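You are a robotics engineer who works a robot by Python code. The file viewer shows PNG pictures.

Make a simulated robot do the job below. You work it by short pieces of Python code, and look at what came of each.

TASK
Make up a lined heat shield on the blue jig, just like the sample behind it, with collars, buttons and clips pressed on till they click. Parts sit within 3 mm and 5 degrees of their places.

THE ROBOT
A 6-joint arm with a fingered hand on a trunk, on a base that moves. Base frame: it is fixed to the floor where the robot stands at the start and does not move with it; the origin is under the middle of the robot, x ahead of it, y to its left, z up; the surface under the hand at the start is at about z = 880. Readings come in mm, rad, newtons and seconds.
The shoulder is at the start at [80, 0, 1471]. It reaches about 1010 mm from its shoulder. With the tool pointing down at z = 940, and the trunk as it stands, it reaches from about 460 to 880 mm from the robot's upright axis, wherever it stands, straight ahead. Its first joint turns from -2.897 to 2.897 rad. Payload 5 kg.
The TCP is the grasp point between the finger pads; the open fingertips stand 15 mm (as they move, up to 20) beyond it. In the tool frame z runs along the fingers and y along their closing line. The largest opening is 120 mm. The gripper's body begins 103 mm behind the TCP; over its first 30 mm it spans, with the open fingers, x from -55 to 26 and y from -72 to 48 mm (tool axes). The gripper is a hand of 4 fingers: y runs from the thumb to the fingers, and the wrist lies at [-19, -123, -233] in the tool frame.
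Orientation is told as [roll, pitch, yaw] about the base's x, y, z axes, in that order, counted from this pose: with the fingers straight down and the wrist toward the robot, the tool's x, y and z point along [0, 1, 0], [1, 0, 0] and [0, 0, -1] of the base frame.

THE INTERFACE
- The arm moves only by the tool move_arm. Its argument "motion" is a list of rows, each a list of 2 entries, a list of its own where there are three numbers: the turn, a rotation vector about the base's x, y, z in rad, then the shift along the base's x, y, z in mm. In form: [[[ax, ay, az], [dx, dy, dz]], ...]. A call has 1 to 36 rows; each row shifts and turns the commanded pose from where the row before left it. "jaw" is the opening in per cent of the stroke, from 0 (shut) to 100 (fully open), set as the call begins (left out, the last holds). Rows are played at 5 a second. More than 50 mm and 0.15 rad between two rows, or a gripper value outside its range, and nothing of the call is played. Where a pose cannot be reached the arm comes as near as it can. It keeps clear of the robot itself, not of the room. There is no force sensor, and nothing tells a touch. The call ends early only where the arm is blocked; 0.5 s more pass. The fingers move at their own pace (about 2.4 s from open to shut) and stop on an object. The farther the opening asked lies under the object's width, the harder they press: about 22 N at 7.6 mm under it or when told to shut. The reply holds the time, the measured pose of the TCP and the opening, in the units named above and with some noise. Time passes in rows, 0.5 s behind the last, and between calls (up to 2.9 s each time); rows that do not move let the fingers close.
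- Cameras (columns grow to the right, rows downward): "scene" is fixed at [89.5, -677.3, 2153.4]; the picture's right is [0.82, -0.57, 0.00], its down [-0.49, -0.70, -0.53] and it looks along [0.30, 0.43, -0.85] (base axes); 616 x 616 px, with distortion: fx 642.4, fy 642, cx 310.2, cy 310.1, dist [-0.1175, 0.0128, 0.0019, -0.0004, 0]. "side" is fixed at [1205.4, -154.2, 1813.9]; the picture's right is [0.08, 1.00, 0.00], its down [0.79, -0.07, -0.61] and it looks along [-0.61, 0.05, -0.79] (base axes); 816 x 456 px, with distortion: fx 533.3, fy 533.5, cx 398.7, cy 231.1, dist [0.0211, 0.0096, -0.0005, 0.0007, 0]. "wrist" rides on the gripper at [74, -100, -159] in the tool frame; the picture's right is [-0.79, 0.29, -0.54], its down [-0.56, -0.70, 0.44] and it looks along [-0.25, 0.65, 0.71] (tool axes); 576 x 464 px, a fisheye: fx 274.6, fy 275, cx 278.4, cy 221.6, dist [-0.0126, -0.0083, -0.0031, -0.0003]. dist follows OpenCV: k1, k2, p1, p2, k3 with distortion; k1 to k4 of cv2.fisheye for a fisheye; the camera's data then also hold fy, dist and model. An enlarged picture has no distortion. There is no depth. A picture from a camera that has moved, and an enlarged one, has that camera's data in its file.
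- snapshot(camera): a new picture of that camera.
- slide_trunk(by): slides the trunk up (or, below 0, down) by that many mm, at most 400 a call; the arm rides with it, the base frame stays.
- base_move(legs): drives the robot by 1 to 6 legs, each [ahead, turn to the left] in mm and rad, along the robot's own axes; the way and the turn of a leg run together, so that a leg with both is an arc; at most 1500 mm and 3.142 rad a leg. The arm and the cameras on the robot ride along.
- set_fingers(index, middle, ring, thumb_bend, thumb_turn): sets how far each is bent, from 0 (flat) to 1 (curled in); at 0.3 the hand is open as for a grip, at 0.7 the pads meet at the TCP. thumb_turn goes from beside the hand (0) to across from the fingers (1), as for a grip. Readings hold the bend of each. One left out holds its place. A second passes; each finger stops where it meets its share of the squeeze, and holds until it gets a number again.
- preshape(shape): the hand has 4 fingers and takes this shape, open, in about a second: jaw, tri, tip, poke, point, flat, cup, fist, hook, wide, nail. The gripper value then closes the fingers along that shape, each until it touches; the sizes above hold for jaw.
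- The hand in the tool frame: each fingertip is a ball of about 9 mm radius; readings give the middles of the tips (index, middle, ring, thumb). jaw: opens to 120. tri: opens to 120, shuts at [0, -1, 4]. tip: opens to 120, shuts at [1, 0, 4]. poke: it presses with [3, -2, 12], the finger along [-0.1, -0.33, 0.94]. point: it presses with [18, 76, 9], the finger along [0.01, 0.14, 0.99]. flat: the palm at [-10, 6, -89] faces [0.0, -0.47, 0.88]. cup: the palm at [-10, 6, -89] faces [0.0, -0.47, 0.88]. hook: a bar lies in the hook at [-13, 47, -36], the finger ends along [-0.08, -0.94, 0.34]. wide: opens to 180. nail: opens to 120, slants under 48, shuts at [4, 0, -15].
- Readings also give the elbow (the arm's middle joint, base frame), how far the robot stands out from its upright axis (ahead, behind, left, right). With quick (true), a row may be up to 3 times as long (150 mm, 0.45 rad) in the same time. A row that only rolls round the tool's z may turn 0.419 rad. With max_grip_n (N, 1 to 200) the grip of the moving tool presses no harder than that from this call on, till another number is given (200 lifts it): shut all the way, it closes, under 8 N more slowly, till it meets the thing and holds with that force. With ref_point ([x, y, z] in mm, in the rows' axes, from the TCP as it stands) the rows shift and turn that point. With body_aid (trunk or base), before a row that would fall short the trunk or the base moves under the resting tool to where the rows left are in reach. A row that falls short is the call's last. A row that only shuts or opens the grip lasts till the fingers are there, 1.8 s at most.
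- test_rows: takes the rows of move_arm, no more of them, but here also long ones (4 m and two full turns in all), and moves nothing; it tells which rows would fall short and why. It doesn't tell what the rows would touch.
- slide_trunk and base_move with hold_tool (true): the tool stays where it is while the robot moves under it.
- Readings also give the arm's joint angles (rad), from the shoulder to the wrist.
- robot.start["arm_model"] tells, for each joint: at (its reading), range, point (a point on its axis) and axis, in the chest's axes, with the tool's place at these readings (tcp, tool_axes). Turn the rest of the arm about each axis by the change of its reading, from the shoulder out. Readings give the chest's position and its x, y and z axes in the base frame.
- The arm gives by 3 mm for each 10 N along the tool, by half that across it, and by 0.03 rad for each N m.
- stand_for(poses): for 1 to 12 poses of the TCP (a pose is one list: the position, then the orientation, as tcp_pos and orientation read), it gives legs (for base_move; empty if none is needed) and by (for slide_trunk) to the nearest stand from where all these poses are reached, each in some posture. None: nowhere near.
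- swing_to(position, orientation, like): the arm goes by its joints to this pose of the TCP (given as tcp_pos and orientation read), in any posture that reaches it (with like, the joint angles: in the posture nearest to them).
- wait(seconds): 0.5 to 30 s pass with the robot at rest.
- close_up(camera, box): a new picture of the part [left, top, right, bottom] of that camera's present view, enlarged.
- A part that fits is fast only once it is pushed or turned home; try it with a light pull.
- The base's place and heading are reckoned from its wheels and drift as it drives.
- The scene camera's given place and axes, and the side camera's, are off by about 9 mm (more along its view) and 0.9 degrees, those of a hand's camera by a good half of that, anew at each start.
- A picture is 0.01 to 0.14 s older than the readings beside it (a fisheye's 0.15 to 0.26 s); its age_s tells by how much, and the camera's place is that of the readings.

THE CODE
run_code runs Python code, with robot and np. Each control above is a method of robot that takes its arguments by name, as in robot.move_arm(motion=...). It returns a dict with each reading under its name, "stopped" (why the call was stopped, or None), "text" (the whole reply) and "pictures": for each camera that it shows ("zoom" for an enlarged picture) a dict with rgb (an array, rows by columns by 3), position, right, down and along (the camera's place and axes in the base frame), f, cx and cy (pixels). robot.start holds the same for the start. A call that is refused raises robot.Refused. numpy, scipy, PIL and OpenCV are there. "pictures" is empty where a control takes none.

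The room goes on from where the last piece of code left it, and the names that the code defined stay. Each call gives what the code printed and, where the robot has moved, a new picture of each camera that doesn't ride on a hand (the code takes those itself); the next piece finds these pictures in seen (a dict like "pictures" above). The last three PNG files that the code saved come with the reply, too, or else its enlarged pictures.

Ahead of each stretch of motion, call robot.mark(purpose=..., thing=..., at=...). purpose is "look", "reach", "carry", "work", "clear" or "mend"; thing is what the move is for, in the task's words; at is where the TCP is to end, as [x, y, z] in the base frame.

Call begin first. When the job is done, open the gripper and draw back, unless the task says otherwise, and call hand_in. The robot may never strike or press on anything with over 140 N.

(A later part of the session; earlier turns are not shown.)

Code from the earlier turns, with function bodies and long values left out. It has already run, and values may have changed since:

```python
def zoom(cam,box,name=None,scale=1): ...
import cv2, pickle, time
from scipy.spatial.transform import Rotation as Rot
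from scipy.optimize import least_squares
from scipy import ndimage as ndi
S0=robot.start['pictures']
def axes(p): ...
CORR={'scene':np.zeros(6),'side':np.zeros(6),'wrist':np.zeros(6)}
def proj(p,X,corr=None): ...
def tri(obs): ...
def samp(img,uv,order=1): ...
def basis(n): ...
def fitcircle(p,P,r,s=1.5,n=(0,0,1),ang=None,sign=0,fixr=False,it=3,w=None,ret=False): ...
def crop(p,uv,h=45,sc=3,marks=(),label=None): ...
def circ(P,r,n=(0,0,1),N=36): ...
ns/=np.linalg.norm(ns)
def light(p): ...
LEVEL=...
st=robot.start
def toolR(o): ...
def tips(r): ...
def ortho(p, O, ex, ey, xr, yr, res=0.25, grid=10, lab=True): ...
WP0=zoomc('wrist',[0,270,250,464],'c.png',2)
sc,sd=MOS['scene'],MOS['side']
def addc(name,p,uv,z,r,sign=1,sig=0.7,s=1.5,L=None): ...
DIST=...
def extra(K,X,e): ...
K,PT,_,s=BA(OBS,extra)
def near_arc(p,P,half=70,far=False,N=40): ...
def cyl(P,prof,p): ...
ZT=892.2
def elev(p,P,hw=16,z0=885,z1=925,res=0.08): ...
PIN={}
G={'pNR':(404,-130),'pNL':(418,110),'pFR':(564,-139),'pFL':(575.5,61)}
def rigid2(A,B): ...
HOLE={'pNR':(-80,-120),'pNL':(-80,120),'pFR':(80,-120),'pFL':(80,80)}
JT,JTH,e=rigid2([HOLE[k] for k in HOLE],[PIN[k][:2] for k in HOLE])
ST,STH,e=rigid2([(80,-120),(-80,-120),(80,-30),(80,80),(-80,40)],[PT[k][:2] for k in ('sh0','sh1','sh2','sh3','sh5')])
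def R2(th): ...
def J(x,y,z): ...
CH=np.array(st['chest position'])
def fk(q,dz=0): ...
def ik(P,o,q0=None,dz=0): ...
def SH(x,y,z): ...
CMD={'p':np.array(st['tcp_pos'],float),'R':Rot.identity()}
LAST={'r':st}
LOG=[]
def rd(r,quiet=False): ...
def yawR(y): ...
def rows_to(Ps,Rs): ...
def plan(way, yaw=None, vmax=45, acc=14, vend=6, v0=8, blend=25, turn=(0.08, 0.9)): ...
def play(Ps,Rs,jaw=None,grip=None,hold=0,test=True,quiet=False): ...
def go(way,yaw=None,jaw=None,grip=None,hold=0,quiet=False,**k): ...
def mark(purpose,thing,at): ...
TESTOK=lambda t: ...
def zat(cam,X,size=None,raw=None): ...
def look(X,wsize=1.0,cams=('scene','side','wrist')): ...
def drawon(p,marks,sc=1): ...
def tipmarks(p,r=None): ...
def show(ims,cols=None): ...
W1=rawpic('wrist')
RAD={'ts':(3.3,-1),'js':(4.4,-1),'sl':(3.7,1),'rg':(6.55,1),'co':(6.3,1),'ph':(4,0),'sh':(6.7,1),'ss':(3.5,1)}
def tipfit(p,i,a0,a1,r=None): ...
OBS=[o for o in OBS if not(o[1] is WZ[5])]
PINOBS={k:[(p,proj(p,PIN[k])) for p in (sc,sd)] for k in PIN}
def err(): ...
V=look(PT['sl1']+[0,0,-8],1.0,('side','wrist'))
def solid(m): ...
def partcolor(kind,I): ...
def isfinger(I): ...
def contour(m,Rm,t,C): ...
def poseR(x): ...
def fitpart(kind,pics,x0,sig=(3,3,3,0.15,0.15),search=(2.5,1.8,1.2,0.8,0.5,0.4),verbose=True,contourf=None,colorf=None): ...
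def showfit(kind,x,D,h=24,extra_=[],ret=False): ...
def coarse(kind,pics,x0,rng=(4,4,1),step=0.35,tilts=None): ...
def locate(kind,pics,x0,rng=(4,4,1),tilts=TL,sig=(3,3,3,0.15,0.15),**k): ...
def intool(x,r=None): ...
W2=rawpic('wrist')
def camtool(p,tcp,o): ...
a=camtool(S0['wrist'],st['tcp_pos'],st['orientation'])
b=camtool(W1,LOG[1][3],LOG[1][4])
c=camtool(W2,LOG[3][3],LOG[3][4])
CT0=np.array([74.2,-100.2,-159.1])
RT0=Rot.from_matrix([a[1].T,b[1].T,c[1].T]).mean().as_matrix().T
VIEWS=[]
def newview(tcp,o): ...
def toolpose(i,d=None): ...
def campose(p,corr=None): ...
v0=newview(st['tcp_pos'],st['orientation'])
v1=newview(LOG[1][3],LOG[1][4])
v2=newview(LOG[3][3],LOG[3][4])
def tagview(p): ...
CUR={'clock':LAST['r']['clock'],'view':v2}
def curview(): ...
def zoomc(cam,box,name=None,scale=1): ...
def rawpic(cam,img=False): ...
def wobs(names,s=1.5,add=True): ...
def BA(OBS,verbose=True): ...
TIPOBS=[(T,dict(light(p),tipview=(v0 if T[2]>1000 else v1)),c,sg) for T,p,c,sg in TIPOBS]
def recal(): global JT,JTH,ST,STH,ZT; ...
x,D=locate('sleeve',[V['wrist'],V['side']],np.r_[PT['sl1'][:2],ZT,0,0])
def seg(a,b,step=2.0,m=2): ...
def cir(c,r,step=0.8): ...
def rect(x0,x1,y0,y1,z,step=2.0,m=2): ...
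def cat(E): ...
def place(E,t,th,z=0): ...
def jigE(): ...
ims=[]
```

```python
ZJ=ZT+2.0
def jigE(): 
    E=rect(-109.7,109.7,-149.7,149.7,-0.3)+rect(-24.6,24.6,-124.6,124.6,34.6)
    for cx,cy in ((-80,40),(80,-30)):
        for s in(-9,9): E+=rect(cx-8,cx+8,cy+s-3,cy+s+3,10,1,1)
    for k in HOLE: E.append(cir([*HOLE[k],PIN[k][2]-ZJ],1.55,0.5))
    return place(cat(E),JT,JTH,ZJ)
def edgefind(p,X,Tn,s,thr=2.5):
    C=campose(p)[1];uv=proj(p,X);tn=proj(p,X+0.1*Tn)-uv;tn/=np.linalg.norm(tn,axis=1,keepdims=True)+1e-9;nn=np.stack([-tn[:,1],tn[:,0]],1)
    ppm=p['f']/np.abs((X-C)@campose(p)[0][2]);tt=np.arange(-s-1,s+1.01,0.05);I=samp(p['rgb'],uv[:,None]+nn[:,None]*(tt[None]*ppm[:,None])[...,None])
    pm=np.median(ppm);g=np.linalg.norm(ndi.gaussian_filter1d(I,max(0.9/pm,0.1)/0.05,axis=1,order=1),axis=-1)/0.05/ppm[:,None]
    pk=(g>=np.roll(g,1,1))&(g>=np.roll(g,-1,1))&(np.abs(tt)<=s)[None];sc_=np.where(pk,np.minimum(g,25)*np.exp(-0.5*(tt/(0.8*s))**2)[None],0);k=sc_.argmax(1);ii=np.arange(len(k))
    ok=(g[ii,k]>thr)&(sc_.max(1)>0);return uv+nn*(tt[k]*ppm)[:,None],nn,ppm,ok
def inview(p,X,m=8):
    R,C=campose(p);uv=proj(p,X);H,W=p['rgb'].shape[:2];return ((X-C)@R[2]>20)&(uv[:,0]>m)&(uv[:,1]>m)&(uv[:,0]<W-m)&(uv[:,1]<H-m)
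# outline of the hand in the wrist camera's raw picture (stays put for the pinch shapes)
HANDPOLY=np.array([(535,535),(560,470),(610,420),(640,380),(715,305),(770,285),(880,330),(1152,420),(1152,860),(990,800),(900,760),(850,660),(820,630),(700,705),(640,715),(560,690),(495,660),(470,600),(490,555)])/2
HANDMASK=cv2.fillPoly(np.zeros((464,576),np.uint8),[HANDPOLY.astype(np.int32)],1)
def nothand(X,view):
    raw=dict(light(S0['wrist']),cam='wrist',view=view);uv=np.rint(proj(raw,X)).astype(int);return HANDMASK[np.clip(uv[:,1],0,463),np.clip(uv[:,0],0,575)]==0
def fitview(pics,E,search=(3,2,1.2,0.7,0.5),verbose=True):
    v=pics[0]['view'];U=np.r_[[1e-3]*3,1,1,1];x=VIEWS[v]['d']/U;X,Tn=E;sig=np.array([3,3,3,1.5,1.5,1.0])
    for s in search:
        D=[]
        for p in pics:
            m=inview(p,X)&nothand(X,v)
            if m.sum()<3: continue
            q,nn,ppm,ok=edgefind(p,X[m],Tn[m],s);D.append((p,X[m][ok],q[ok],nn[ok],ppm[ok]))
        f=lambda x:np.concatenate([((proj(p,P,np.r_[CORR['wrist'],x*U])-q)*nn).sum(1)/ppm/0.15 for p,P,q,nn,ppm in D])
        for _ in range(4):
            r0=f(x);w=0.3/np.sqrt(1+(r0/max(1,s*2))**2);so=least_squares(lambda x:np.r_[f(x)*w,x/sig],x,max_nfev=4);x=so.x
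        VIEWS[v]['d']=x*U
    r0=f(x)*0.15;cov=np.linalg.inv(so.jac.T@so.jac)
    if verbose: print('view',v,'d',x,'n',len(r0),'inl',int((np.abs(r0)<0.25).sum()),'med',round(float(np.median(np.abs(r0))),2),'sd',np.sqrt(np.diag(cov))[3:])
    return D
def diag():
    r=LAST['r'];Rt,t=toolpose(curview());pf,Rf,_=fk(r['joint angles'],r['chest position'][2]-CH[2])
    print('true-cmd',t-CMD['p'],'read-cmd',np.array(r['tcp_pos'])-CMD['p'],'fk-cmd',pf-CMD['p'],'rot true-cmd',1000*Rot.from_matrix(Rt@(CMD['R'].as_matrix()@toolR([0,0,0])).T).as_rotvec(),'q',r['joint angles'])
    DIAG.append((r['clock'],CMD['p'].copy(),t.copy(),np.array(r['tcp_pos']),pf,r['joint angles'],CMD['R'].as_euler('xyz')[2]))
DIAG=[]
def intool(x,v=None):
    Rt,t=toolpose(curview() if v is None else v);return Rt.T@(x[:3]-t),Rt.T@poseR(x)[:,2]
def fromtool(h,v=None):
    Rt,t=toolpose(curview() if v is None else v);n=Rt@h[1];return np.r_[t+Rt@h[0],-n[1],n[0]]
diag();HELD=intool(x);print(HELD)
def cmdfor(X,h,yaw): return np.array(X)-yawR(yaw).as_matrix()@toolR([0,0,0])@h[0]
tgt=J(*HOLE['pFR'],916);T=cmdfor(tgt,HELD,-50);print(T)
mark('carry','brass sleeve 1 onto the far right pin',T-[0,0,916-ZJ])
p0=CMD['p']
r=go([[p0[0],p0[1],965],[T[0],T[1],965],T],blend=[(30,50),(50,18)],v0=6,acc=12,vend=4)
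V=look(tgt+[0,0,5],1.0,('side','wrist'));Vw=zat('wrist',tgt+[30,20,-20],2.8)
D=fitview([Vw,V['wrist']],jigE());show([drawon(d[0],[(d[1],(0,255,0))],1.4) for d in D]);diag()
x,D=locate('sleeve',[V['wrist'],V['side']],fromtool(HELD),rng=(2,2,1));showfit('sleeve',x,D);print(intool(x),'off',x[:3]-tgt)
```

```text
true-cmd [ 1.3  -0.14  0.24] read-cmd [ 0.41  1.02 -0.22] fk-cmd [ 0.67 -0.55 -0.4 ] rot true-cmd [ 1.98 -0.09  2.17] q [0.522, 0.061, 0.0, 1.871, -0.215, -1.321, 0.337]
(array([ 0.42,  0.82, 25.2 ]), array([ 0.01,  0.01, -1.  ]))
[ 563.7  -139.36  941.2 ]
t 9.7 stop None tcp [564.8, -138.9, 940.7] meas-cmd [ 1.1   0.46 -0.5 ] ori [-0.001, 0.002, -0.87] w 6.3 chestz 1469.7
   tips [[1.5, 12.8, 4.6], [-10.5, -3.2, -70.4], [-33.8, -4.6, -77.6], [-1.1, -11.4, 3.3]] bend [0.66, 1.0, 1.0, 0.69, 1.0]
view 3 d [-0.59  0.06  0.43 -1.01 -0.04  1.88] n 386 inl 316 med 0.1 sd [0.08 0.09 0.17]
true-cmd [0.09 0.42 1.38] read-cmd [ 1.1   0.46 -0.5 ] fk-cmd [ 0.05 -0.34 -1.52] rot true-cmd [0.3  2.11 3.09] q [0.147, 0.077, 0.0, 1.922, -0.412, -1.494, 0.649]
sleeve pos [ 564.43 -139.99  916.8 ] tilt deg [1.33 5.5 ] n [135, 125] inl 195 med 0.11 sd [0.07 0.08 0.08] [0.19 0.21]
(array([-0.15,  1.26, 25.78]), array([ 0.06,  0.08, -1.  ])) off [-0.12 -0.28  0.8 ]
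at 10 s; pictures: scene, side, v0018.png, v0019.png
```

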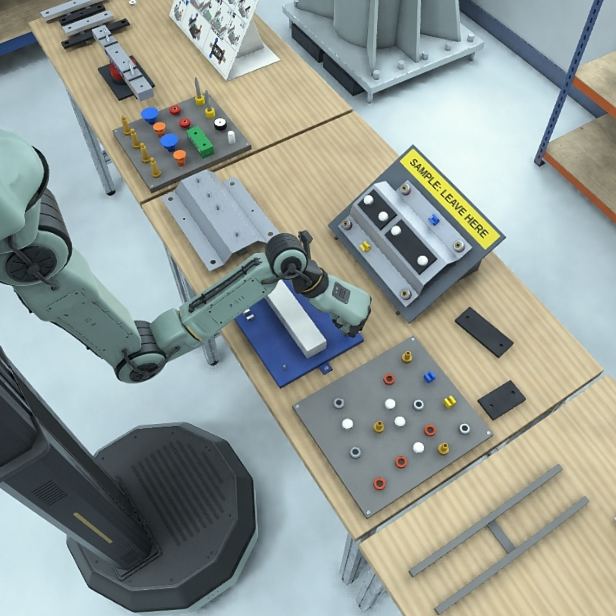

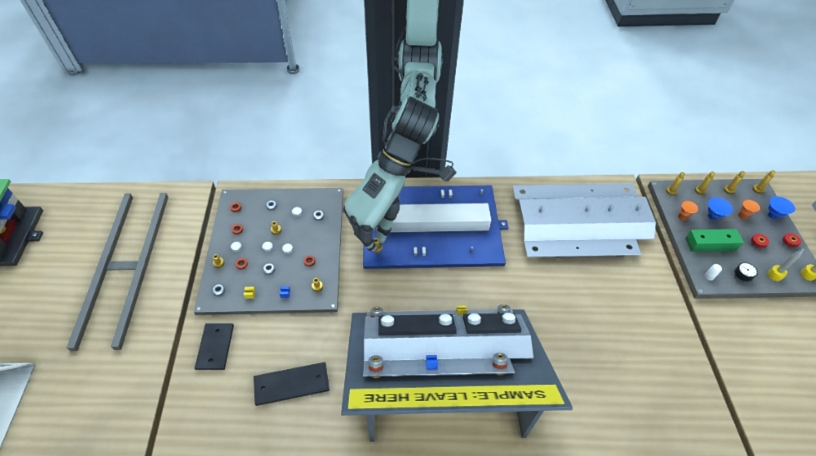

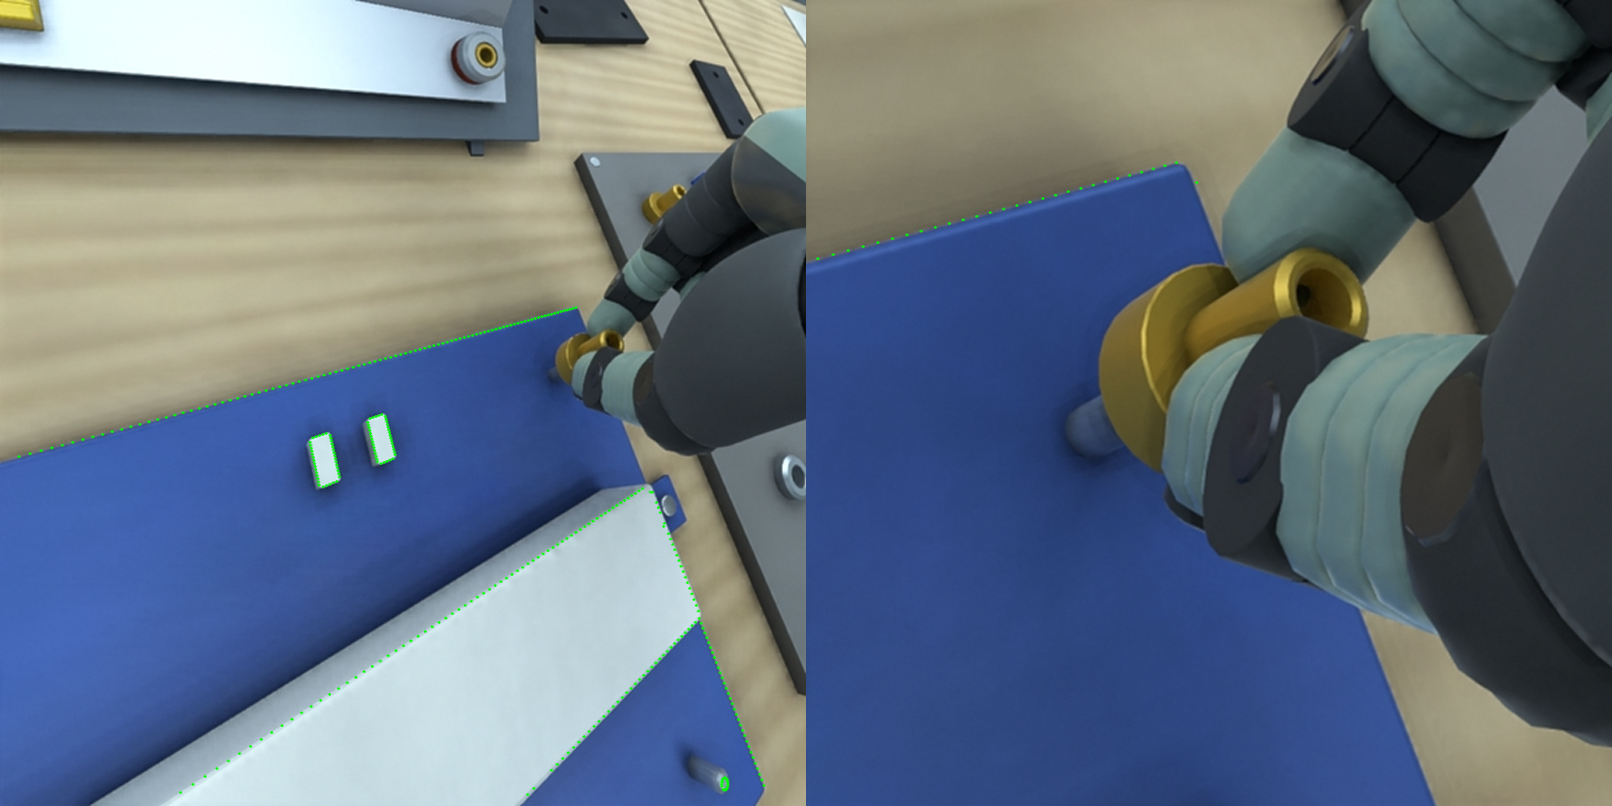

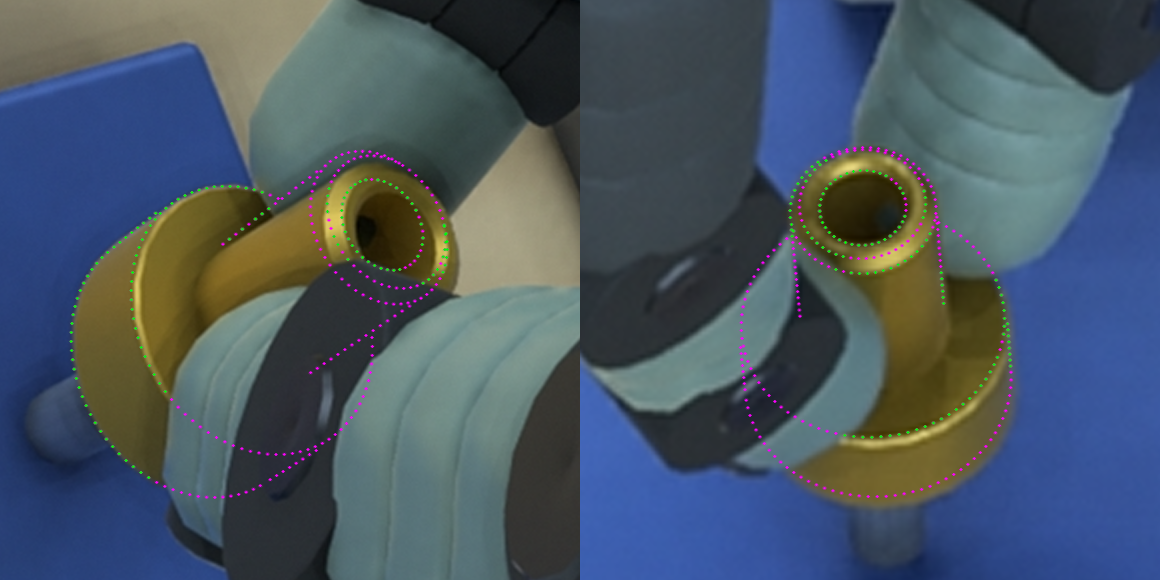

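```python
def multi(kind,pics,x0,sig,rng=(2,2,0),tl=(-6,-3,0,3,6)):
    best=None
    xs=[coarse(kind,pics,np.r_[x0[:3],x0[3]+np.radians(a),x0[4]+np.radians(b),x0[5:]],rng) for a in tl for b in tl]
    for x in xs:
        x,D=fitpart(kind,pics,x,sig=sig,search=(0.8,0.5),verbose=False);Rm=poseR(x)
        r0=np.concatenate([((proj(p,P@Rm.T+x[:3])-q)*nn).sum(1)/ppm for p,P,q,nn,ppm in D]);s=np.exp(-0.5*(r0/0.15)**2).sum()
        if best is None or s>best[0]: best=(s,x)
    return fitpart(kind,pics,best[1],sig=sig,search=(0.6,0.4,0.4))
t=time.time()
xa,Da=multi('sleeve',[V['wrist']],x,(3,3,0.3,.15,.15),tl=(-4,0,4));xb,Db=multi('sleeve',[V['side']],x,(3,3,0.3,.15,.15),tl=(-4,0,4));print(time.time()-t)
show(showfit('sleeve',xa,Da,ret=True)+showfit('sleeve',xb,Db,ret=True));print(tgt,intool(xa))
```

```text
sleeve pos [ 564.52 -139.92  916.8 ] tilt deg [2.68 2.6 ] n [154] inl 145 med 0.08 sd [0.08 0.18 0.28] [0.29 0.23]
sleeve pos [ 565.71 -139.7   916.79] tilt deg [1.9  3.05] n [149] inl 110 med 0.08 sd [0.23 0.11 0.3 ] [0.27 0.25]
3.407313585281372
[ 564.55 -139.71  916.  ] (array([-0.04,  1.27, 25.78]), array([ 0.  ,  0.06, -1.  ]))
at 10 s; pictures: v0020.png
```

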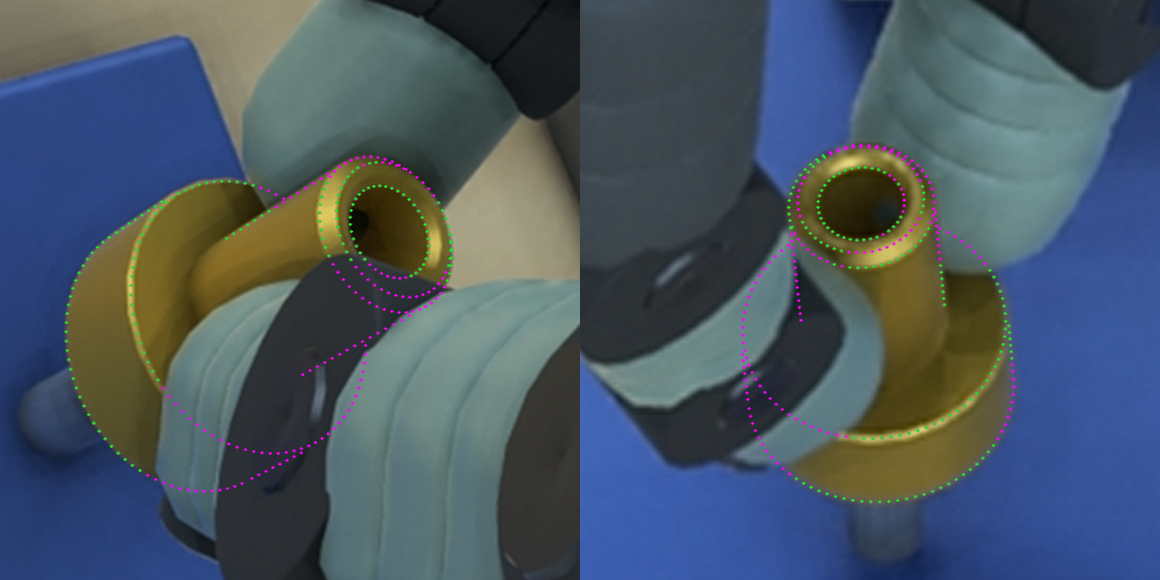

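```python
E=jigE()
def cropX(p,X,h,marks,size=440):
    ppm=p['f']/np.abs((np.array(X)-campose(p)[1])@campose(p)[0][2]);return crop(p,proj(p,X),h*ppm,size/2/(h*ppm),[(proj(p,M),c) for M,c in marks])
mk=[(E[0],(0,255,0)),(circ(J(80,-120,ZJ),3.2),(255,0,255)),(circ(J(-80,-120,ZJ),3.2),(255,0,255)),(circ(PT['js1'],4.4),(255,0,255)),(circ(PT['ts1'],3.3),(255,0,255)),(circ(PT['ss3'],3.5,ns),(255,0,255))]
show([cropX(V['wrist'],J(80,-120,ZJ),12,mk),cropX(V['side'],J(80,-120,ZJ),12,mk),cropX(Vw,J(80,-30,ZJ+10),20,mk),cropX(Vw,J(-80,-120,ZJ+10),14,mk),cropX(Vw,PT['js1'],14,mk),cropX(Vw,PT['ts1'],14,mk),cropX(Vw,PT['ss3'],14,mk),cropX(V['wrist'],J(105,-145,ZJ),12,mk)],4)
```

```text
at 10 s; pictures: v0021.png
```

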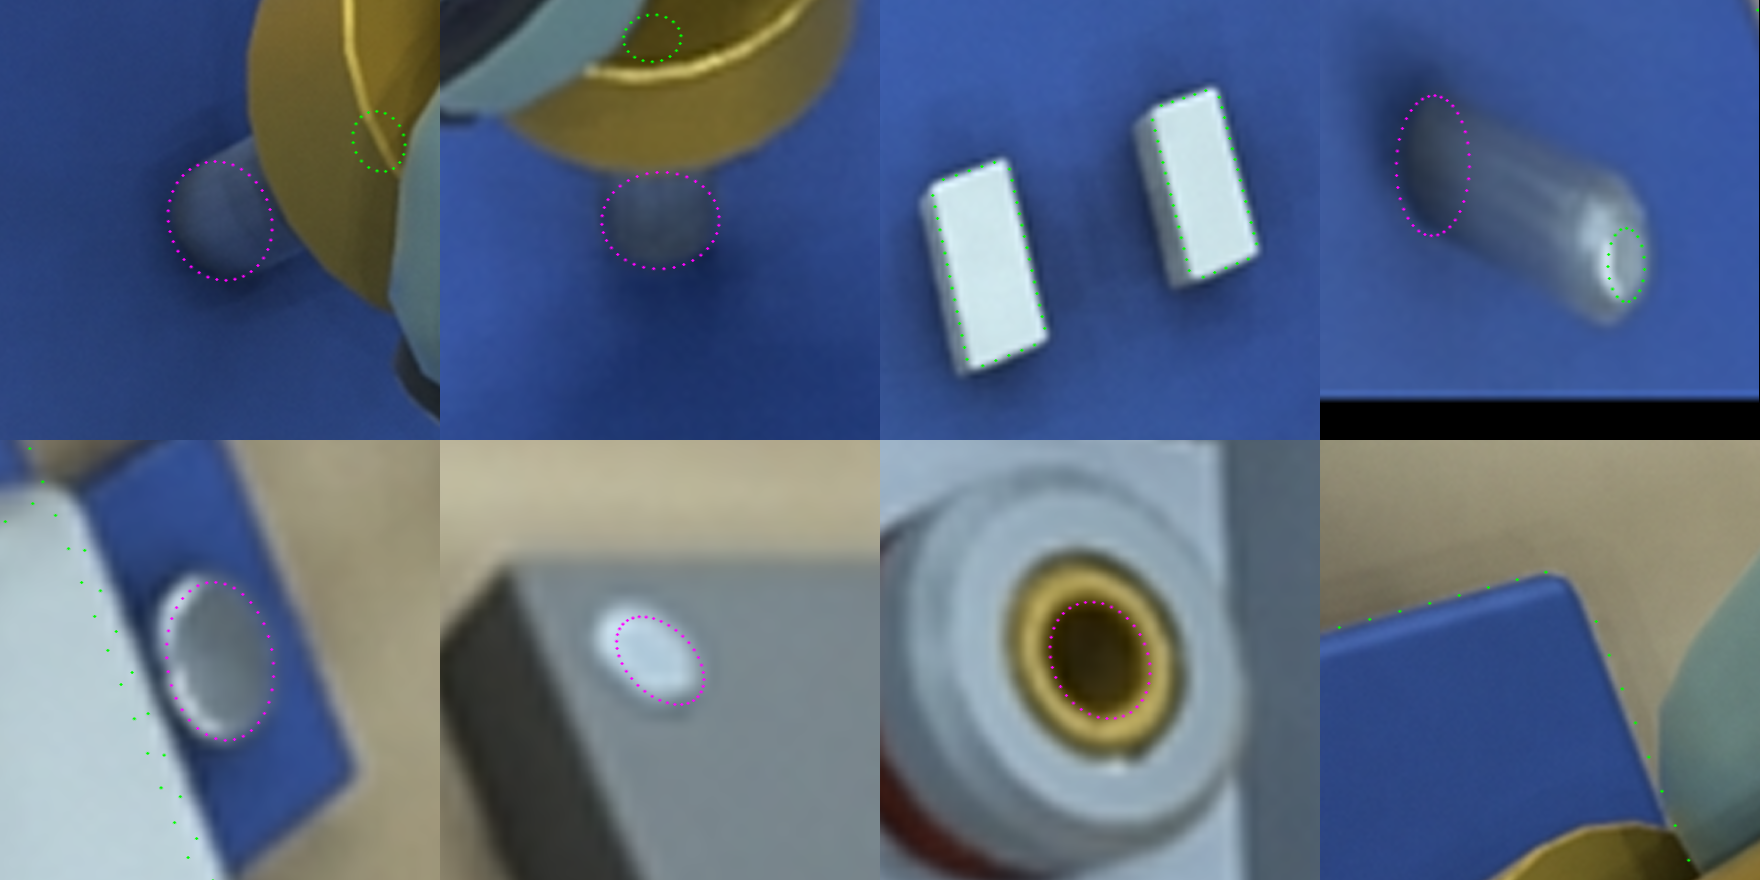

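```python
TRT,TRTH,e=rigid2([(-152,132),(152,132),(152,-132),(-152,-132)],[PT[k][:2] for k in('ts0','ts1','ts2','ts3')]);print(TRT,np.degrees(TRTH))
def fillet(x0,x1,y0,y1,z,rho,c,step=2.0):
    E=[]
    for (P,Tn),a in zip(rect(x0,x1,y0,y1,z,step,4),([0,-1,0],[1,0,0],[0,1,0],[-1,0,0])):
        a=np.array(a,float);b=np.array([0,0,1.]);v=c-P;m=(v@a<-3)
        if not m.any(): continue
        n=np.cross(Tn,v);n/=np.linalg.norm(n,axis=1,keepdims=True);n*=np.sign(n@(a+b))[:,None];E.append(((P-rho*(a+b)+rho*n)[m],Tn[m]))
    return E
def hiddenbox(P,c,lo,hi):
    d=c-P;d=np.where(np.abs(d)<1e-9,1e-9,d);t0=(np.array(lo)-P)/d;t1=(np.array(hi)-P)/d;a=np.minimum(t0,t1).max(1);b=np.maximum(t0,t1).min(1);return (a<b)&(b>1e-4)
def tolocal(C,t,th,z): return Rot.from_euler('z',-th).as_matrix()@(C-np.r_[t[:2],z])
RHO={'jig':1.5,'blk':2.0}
def landmarks():
    E=[cir(PT[k],3.3,0.6) for k in('ts0','ts1','ts2','ts3')]
    for k in ('ss0','ss3'):
        a,b,n=basis(ns);t=np.linspace(0,2*np.pi,30,endpoint=False)[:,None];E.append((PT[k]+3.55*(np.cos(t)*a+np.sin(t)*b),-np.sin(t)*a+np.cos(t)*b))
    TRT,TRTH,e=rigid2([(-152,132),(152,132),(152,-132),(-152,-132)],[PT[k][:2] for k in('ts0','ts1','ts2','ts3')])
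    E.append(place(cat(rect(-160,160,-140,140,0,4)),TRT,TRTH,ZT));return E
def jigE(p):
    c=tolocal(campose(p)[1],JT,JTH,ZJ);E=fillet(-110,110,-150,150,0,RHO['jig'],c)
    for cx,cy in ((-80,40),(80,-30)):
        for s in(-9,9): E+=rect(cx-8,cx+8,cy+s-3,cy+s+3,10,1,1)
    for k in HOLE:
        if k not in DONE: E.append(cir([*HOLE[k],PIN[k][2]-ZJ],1.55,0.5))
    P,T_=cat(E+[place(e,R2(-JTH)@(-JT),-JTH,-ZJ) for e in landmarks()]);m=~hiddenbox(P,c,(-27,-127,0),(27,127,37))
    return place(cat([(P[m],T_[m])]+fillet(-25,25,-125,125,35,RHO['blk'],c)),JT,JTH,ZJ)
DONE=set()
for p in (sc,sd):
    c=tolocal(campose(p)[1],JT,JTH,ZJ)
    for nm,E in [('jig',fillet(-110,110,-150,150,0,1.5,c)),('blk',fillet(-25,25,-125,125,35,2,c)),('tray',None)]:
        for e in ([place(e,JT,JTH,ZJ) for e in E] if E else [place(e,TRT,TRTH,ZT) for e in rect(-160,160,-140,140,0)]):
            q,nn,ppm,ok=edgefind(p,e[0],e[1],1.2);d=((q-proj(p,e[0]))*nn).sum(1)/ppm;out=np.sign(((proj(p,e[0])-proj(p,np.r_[JT if E else TRT,e[0][0,2]]))*nn).sum(1))
            print(p['cam'],nm,e[0].mean(0),'outward',round(float(np.median((d*out)[ok])),2))
D=fitview([Vw,V['wrist']],jigE(Vw));diag()
x,D=multi('sleeve',[V['wrist'],V['side']],np.r_[xa[:2],915.8,xa[3:]],(3,3,3,.15,.15),rng=(1.5,1.5,1),tl=(0,));showfit('sleeve',x,D);print(intool(x),'off',x[:3]-tgt)
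```

```text
[ 522.34 -357.76] -3.1877778770369627
scene jig [601.11 -21.57 893.21] outward -0.3
scene jig [499.73 134.08 893.51] outward -0.3
scene blk [516.24 -16.83 927.79] outward 0.2
scene blk [498.33 109.04 928.29] outward 0.55
scene tray [ 514.56 -497.54  892.18] outward -0.3
scene tray [ 682.1  -366.66  892.18] outward -0.1
scene tray [ 530.13 -217.98  892.18] outward -0.05
scene tray [ 362.59 -348.86  892.18] outward -0.25
side jig [ 483.   -165.2   892.76] outward 0.0
side jig [499.74 134.28 893.07] outward -0.25
side jig [381.92  -9.32 893.68] outward -0.0
side blk [ 484.4  -140.24  927.24] outward 0.05
side blk [498.35 109.31 927.66] outward 0.15
side blk [466.87 -14.07 928.46] outward 0.75
side tray [ 514.56 -497.54  892.18] outward 0.05
side tray [ 682.1  -366.66  892.18] outward -0.2
side tray [ 530.13 -217.98  892.18] outward -0.35
side tray [ 362.59 -348.86  892.18] outward -0.0
view 3 d [-5.96  2.18 -2.62 -0.87 -0.07  1.45] n 431 inl 369 med 0.1 sd [0.06 0.07 0.1 ]
true-cmd [0.23 0.39 0.95] read-cmd [ 1.1   0.46 -0.5 ] fk-cmd [ 0.05 -0.34 -1.52] rot true-cmd [-5.07  4.24  0.04] q [0.147, 0.077, 0.0, 1.922, -0.412, -1.494, 0.649]
sleeve pos [ 564.76 -140.01  915.91] tilt deg [3.14 2.66] n [150, 87] inl 156 med 0.15 sd [0.07 0.1  0.08] [0.24 0.21]
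(array([ 0.14,  1.31, 26.24]), array([-0.01,  0.07, -1.  ])) off [ 0.21 -0.3  -0.09]
at 10 s; pictures: v0022.png
```

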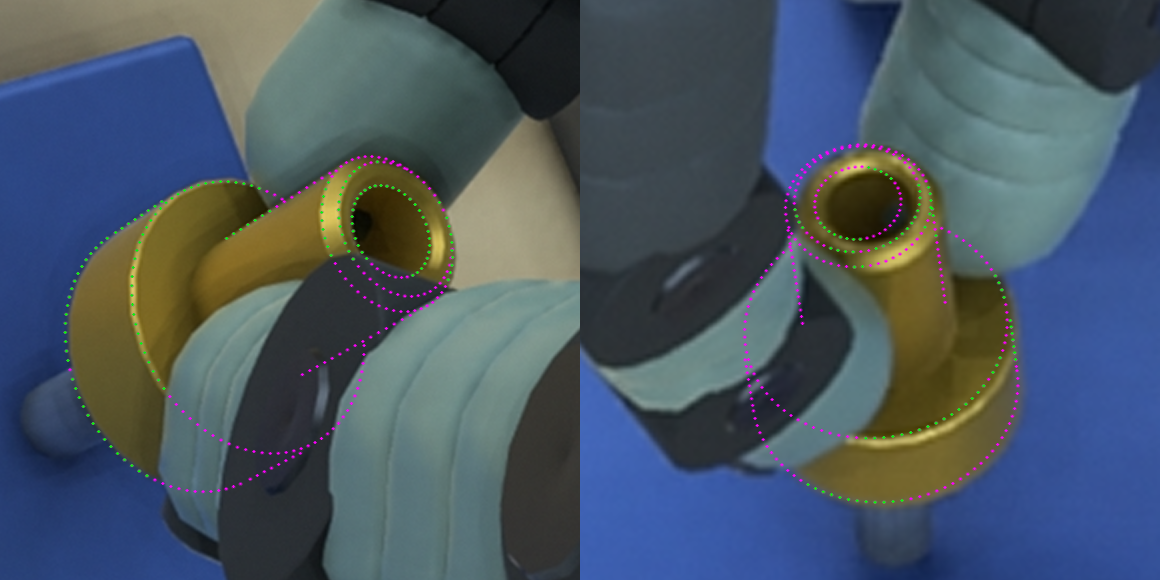

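```python
def landmarks():
    E=[cir(PT[k],3.3,0.6) for k in('ts0','ts1','ts2','ts3')]
    for k in ('ss0','ss3'):
        a,b,n=basis(ns);t=np.linspace(0,2*np.pi,30,endpoint=False)[:,None];E.append((PT[k]+3.55*(np.cos(t)*a+np.sin(t)*b),-np.sin(t)*a+np.cos(t)*b))
    TRT,TRTH,e=rigid2([(-152,132),(152,132),(152,-132),(-152,-132)],[PT[k][:2] for k in('ts0','ts1','ts2','ts3')])
    E.append(place(cat(rect(-159.8,159.8,-139.8,139.8,0,5)),TRT,TRTH,ZT));return E
def jigE(p):
    c=tolocal(campose(p)[1],JT,JTH,ZJ);E=fillet(-110,110,-150,150,0,RHO['jig'],c)
    for cx,cy in ((-80,40),(80,-30)):
        for s in(-9,9): E+=rect(cx-8,cx+8,cy+s-3,cy+s+3,10,1,1)
    for k in HOLE:
        if k not in DONE: E.append(cir([*HOLE[k],PIN[k][2]-ZJ],1.55,0.5))
    P,T_=cat(E+[place(e,R2(-JTH)@(-JT),-JTH,-ZJ) for e in landmarks()]);m=~hiddenbox(P,c,(-27,-127,0),(27,127,38))
    return place(cat([(P[m],T_[m])]+fillet(-25,25,-125,125,36,RHO['blk'],c,3)),JT,JTH,ZJ)
D=fitview([Vw,V['wrist']],jigE(Vw));diag()
def resim(D,sc=1.4,gain=30):
    ims=[]
    for p,P,q,nn,ppm in D:
        im=cv2.resize(p['rgb'],None,fx=sc,fy=sc);u=proj(p,P);d=((q-u)*nn).sum(1)/ppm
        for a,n_,dd in zip(u,nn,d): cv2.line(im,tuple(int(v) for v in a*sc),tuple(int(v) for v in a*sc+n_*dd*gain),(255,0,255),1)
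        ims.append(im)
    return ims
show(resim(D))
x,D=multi('sleeve',[V['wrist'],V['side']],np.r_[xa[:2],915.8,xa[3:]],(3,3,3,.15,.15),rng=(1.5,1.5,1),tl=(0,));showfit('sleeve',x,D);print(intool(x),'off',x[:3]-tgt)
```

```text
view 3 d [-3.44  2.2  -2.65 -1.   -0.01  1.85] n 403 inl 346 med 0.05 sd [0.06 0.07 0.09]
true-cmd [0.09 0.45 1.35] read-cmd [ 1.1   0.46 -0.5 ] fk-cmd [ 0.05 -0.34 -1.52] rot true-cmd [-2.55  4.25  0.01] q [0.147, 0.077, 0.0, 1.922, -0.412, -1.494, 0.649]
sleeve pos [ 564.52 -140.25  916.31] tilt deg [2.71 2.7 ] n [152, 51] inl 172 med 0.11 sd [0.07 0.11 0.1 ] [0.23 0.21]
(array([-0.18,  1.51, 26.24]), array([ 0.  ,  0.07, -1.  ])) off [-0.03 -0.54  0.31]
at 10 s; pictures: v0023.png, v0024.png
```

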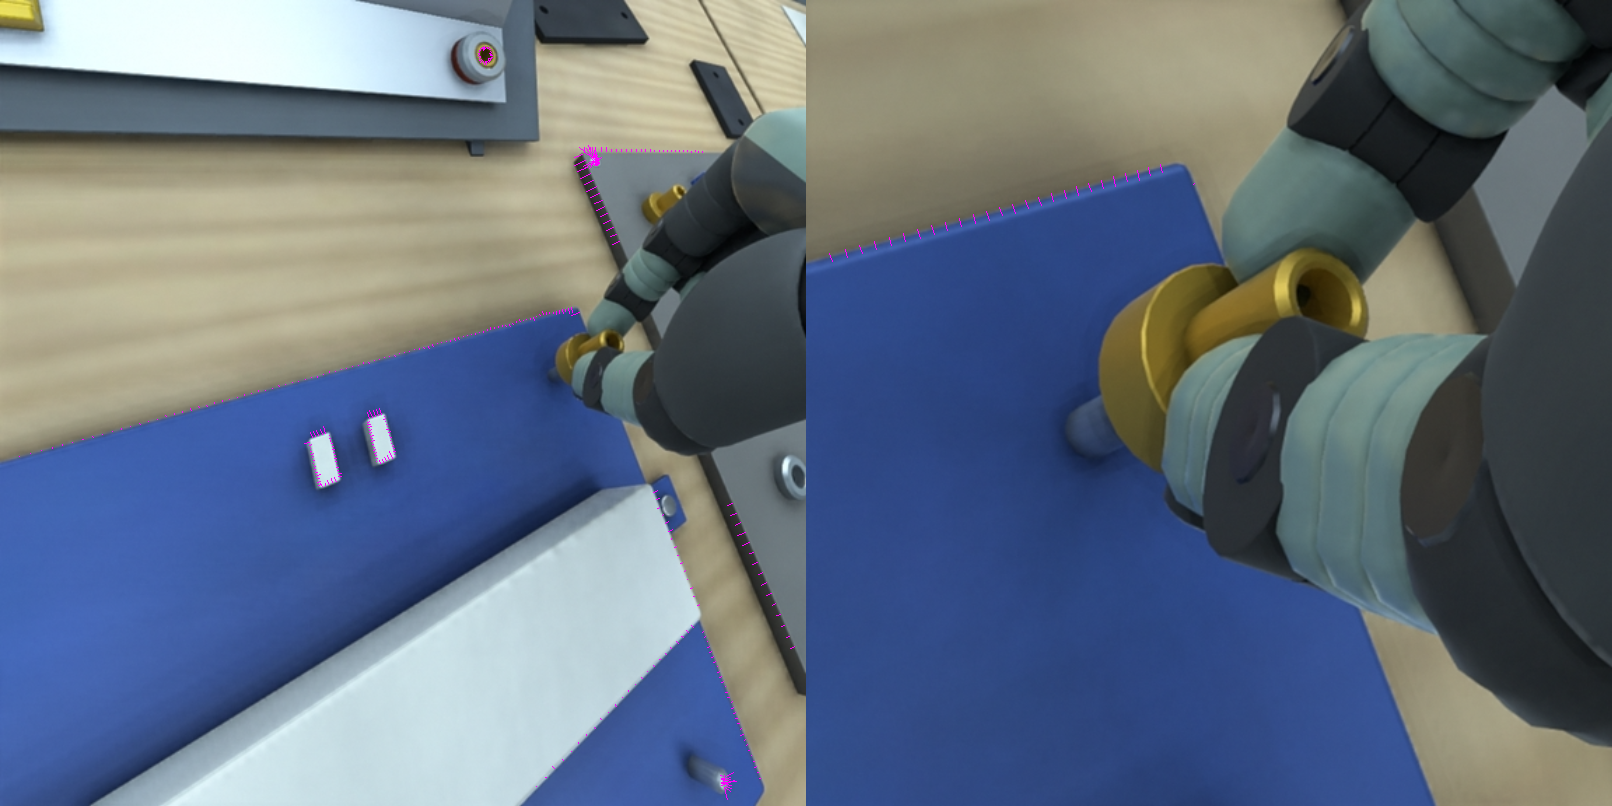

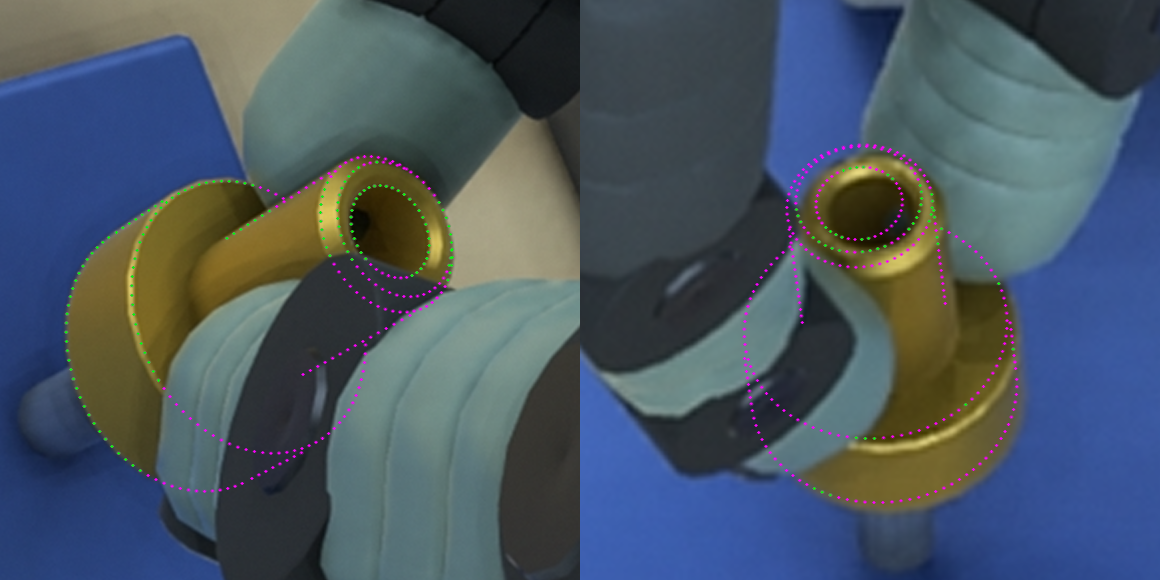

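```python
Vo=V
V=look(tgt+[0,0,5],1.0,('side','wrist'))
for c in V:
    print(c,V[c]['position'],V[c]['age_s'],V[c]['cx'],Vo[c]['cx'])
    a_=cv2.cvtColor(V[c]['rgb'],cv2.COLOR_RGB2GRAY).astype(np.float32);b_=cv2.cvtColor(Vo[c]['rgb'],cv2.COLOR_RGB2GRAY).astype(np.float32);print(np.abs(a_-b_).mean(),np.abs(a_-b_).max())
show([np.clip(128+4*(V[c]['rgb'].astype(int)-Vo[c]['rgb']),0,255).astype(np.uint8) for c in V])
Vw=zat('wrist',tgt+[30,20,-20],2.8)
D=fitview([Vw,V['wrist']],jigE(Vw));diag()
x,D=multi('sleeve',[V['wrist'],V['side']],np.r_[xa[:2],915.8,xa[3:]],(3,3,3,.15,.15),rng=(1.5,1.5,1),tl=(0,));showfit('sleeve',x,D);print(intool(x),'off',x[:3]-tgt)
```

```text
side [1205.4 -154.2 1813.9] 0.021 537.1 537.1
0.77812403 5.0
wrist [ 556.7  -15.2 1099.6] 0.234 344.0 333.3
11.793722 200.0
view 3 d [-3.59  2.28 -2.73 -0.94  0.05  1.84] n 411 inl 372 med 0.05 sd [0.06 0.07 0.09]
true-cmd [0.15 0.51 1.34] read-cmd [ 1.1   0.46 -0.5 ] fk-cmd [ 0.05 -0.34 -1.52] rot true-cmd [-2.69  4.33 -0.07] q [0.147, 0.077, 0.0, 1.922, -0.412, -1.494, 0.649]
sleeve pos [ 564.55 -140.23  916.27] tilt deg [2.79 2.66] n [153, 52] inl 168 med 0.11 sd [0.07 0.11 0.1 ] [0.23 0.21]
(array([-0.23,  1.52, 26.28]), array([-0.  ,  0.07, -1.  ])) off [-0.   -0.51  0.27]
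at 10 s; pictures: v0025.png, v0026.png
```

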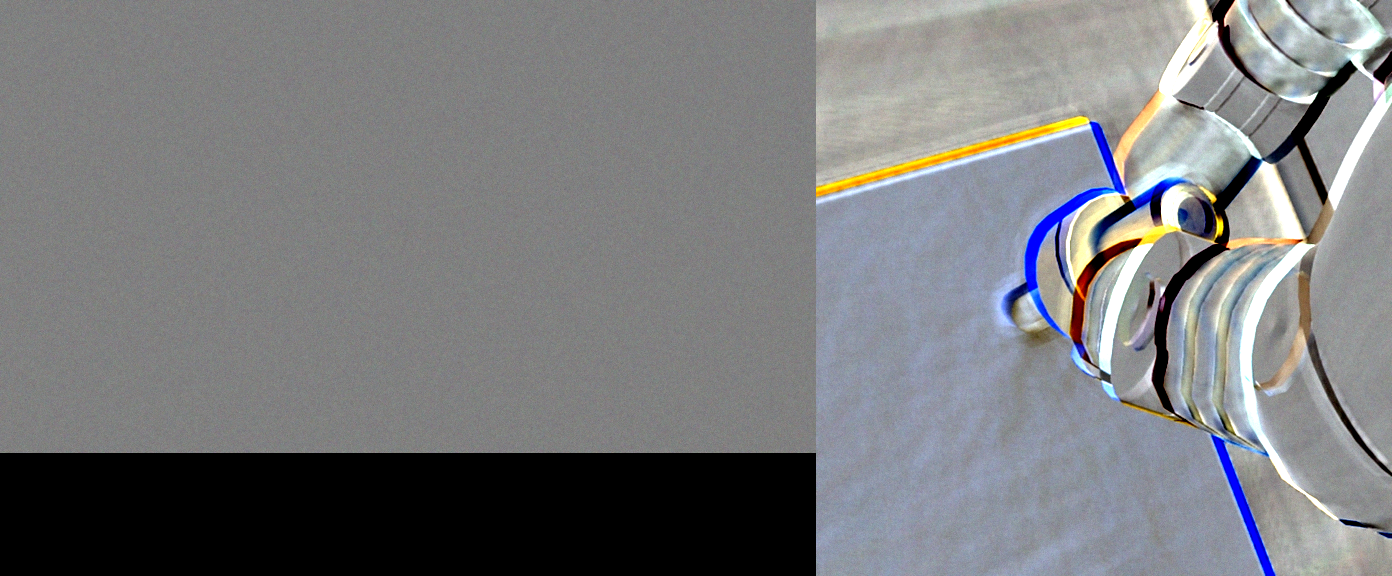

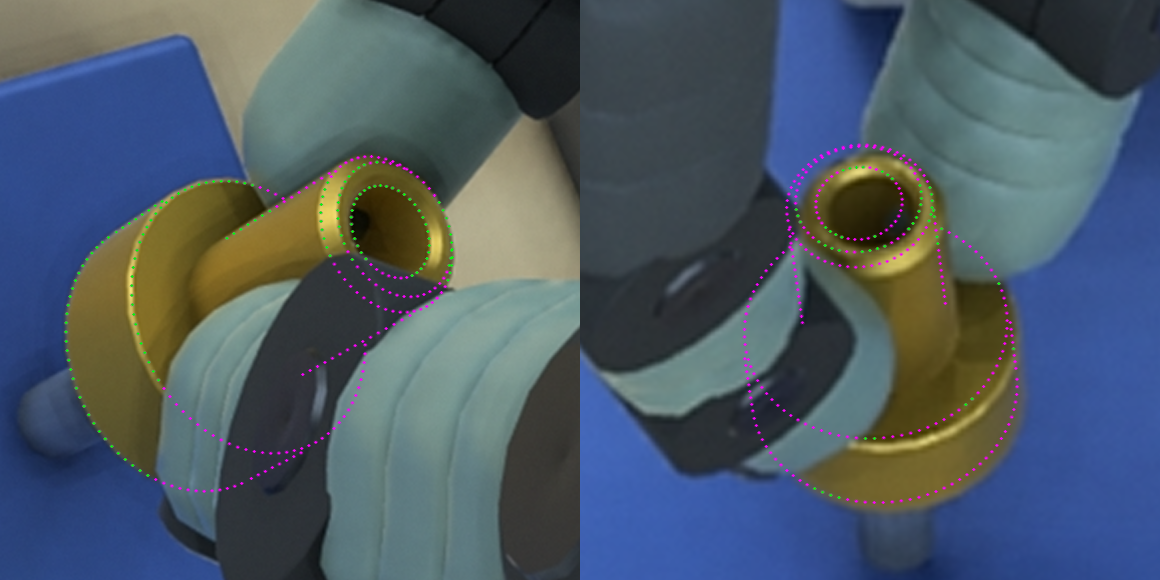

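```python
def line(d,steps,yaw=None):
    s=np.cumsum(steps)/np.sum(steps);dr=((CMD['R'] if yaw is None else yawR(yaw))*CMD['R'].inv()).as_rotvec()
    return [CMD['p']+np.array(d,float)*u for u in s],[Rot.from_rotvec(dr*u)*CMD['R'] for u in s]
r=play(*line([-0.2,0.3,-20.6],[4,5,5,4,2.5]),hold=1)
V=look(J(80,-120,910),1.0,('side','wrist'));Vw=zat('wrist',J(80,-120,900)+[30,20,0],2.8)
D=fitview([Vw,V['wrist']],jigE(Vw));diag()
x,D=multi('sleeve',[V['wrist'],V['side']],np.r_[J(80,-120,ZJ+0.3),0.02,0.02],(3,3,3,.15,.15),rng=(1.5,1.5,1),tl=(-2,2));showfit('sleeve',x,D);print(intool(x),'off',x[:3]-J(80,-120,ZJ))
```

```text
t 11.0 stop None tcp [563.5, -139.6, 921.7] meas-cmd [-0.   -0.54  1.1 ] ori [0.001, 0.002, -0.87] w 6.7 chestz 1469.7
   tips [[1.5, 12.8, 4.6], [-10.5, -3.2, -70.4], [-33.8, -4.6, -77.6], [-0.2, -10.4, 3.0]] bend [0.66, 1.0, 1.0, 0.69, 1.0]
view 4 d [-2.87  3.03 -2.78  0.54  0.44  1.78] n 353 inl 339 med 0.06 sd [0.06 0.06 0.1 ]
true-cmd [ 0.54 -0.1   2.88] read-cmd [-0.   -0.54  1.1 ] fk-cmd [-0.71 -0.4  -0.73] rot true-cmd [-0.69  3.55 -0.12] q [0.147, 0.061, 0.0, 1.881, -0.414, -1.442, 0.672]
sleeve pos [ 564.18 -141.21  896.63] tilt deg [1.82 4.52] n [146, 88] inl 172 med 0.11 sd [0.09 0.1  0.09] [0.23 0.23]
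(array([-1.12,  1.7 , 26.85]), array([ 0.04,  0.07, -1.  ])) off [-0.37 -1.49  2.45]
at 11 s; pictures: scene, side, v0027.png
```

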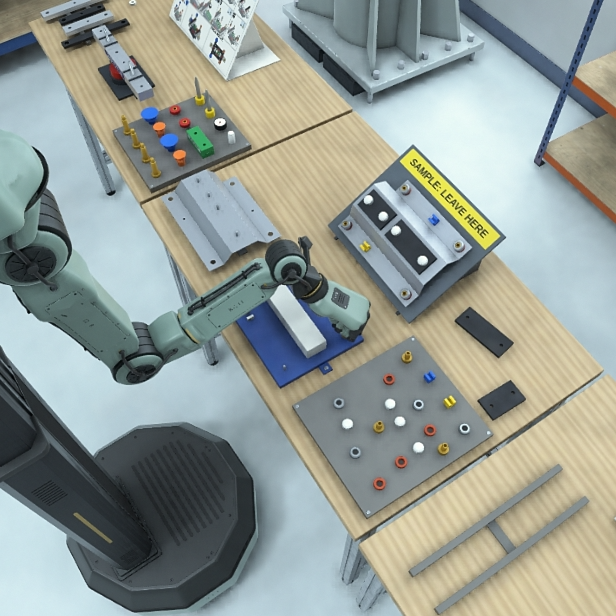

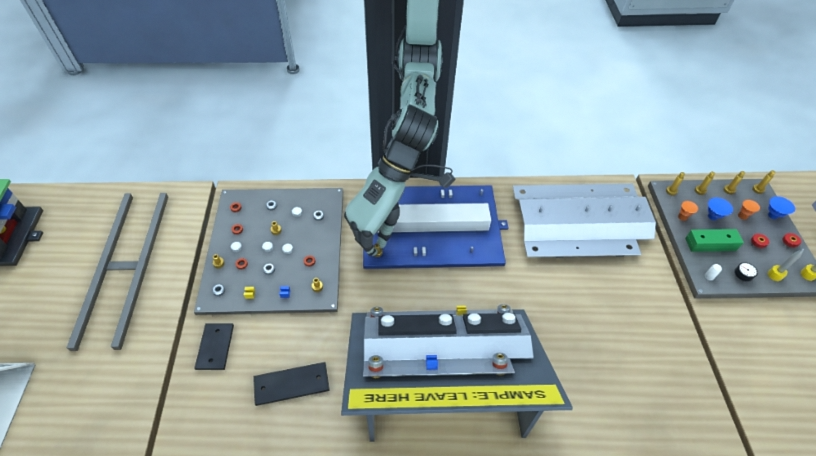

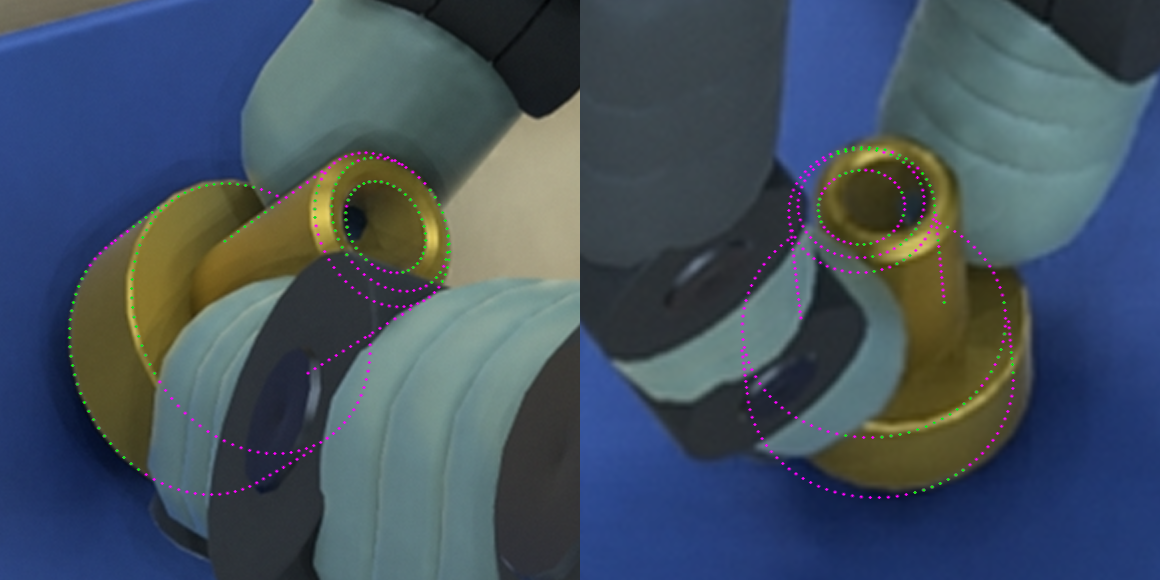

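```python
x0=np.r_[J(80,-120,ZJ+0.7),0.02,0.02]
xa,Da=multi('sleeve',[V['wrist']],x0,(3,3,0.1,.15,.15),rng=(2.5,2.5,0),tl=(-4,0,4));xb,Db=multi('sleeve',[V['side']],x0,(3,3,0.1,.15,.15),rng=(2.5,2.5,0),tl=(-4,0,4))
show(showfit('sleeve',xa,Da,ret=True)+showfit('sleeve',xb,Db,ret=True));print(J(80,-120,ZJ),intool(xa))
for h in (0,10,29):
    print(h,tri([(V['wrist'],proj(V['wrist'],xa[:3]+h*poseR(xa)[:,2])),(V['side'],proj(V['side'],xb[:3]+h*poseR(xb)[:,2]))]))
E=jigE(sd);show([drawon(V['side'],[(E[0],(0,255,0))],1.5)]+resim(fitview([Vw],jigE(Vw)),1.2))
```

```text
sleeve pos [ 564.17 -142.02  894.89] tilt deg [3.5  4.73] n [136] inl 108 med 0.08 sd [0.11 0.12 0.1 ] [0.31 0.29]
sleeve pos [ 562.46 -139.49  894.88] tilt deg [0.72 3.61] n [139] inl 100 med 0.09 sd [0.13 0.12 0.1 ] [0.29 0.25]
[ 564.55 -139.71  894.18] (array([-1.65,  2.32, 28.6 ]), array([ 0.02,  0.1 , -0.99]))
0 (array([ 564.29, -139.71,  897.91]), [0.27612114697263684, 0.2761211469726416])
10 (array([ 565.13, -139.87,  908.23]), [0.32951138065393576, 0.3295113806539303])
29 (array([ 566.67, -140.14,  927.73]), [0.3961490884601874, 0.39614908846019015])
view 4 d [-3.05  3.07 -2.92  0.51  0.44  1.79] n 327 inl 313 med 0.05 sd [0.06 0.06 0.11]
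at 11 s; pictures: v0028.png, v0029.png
```

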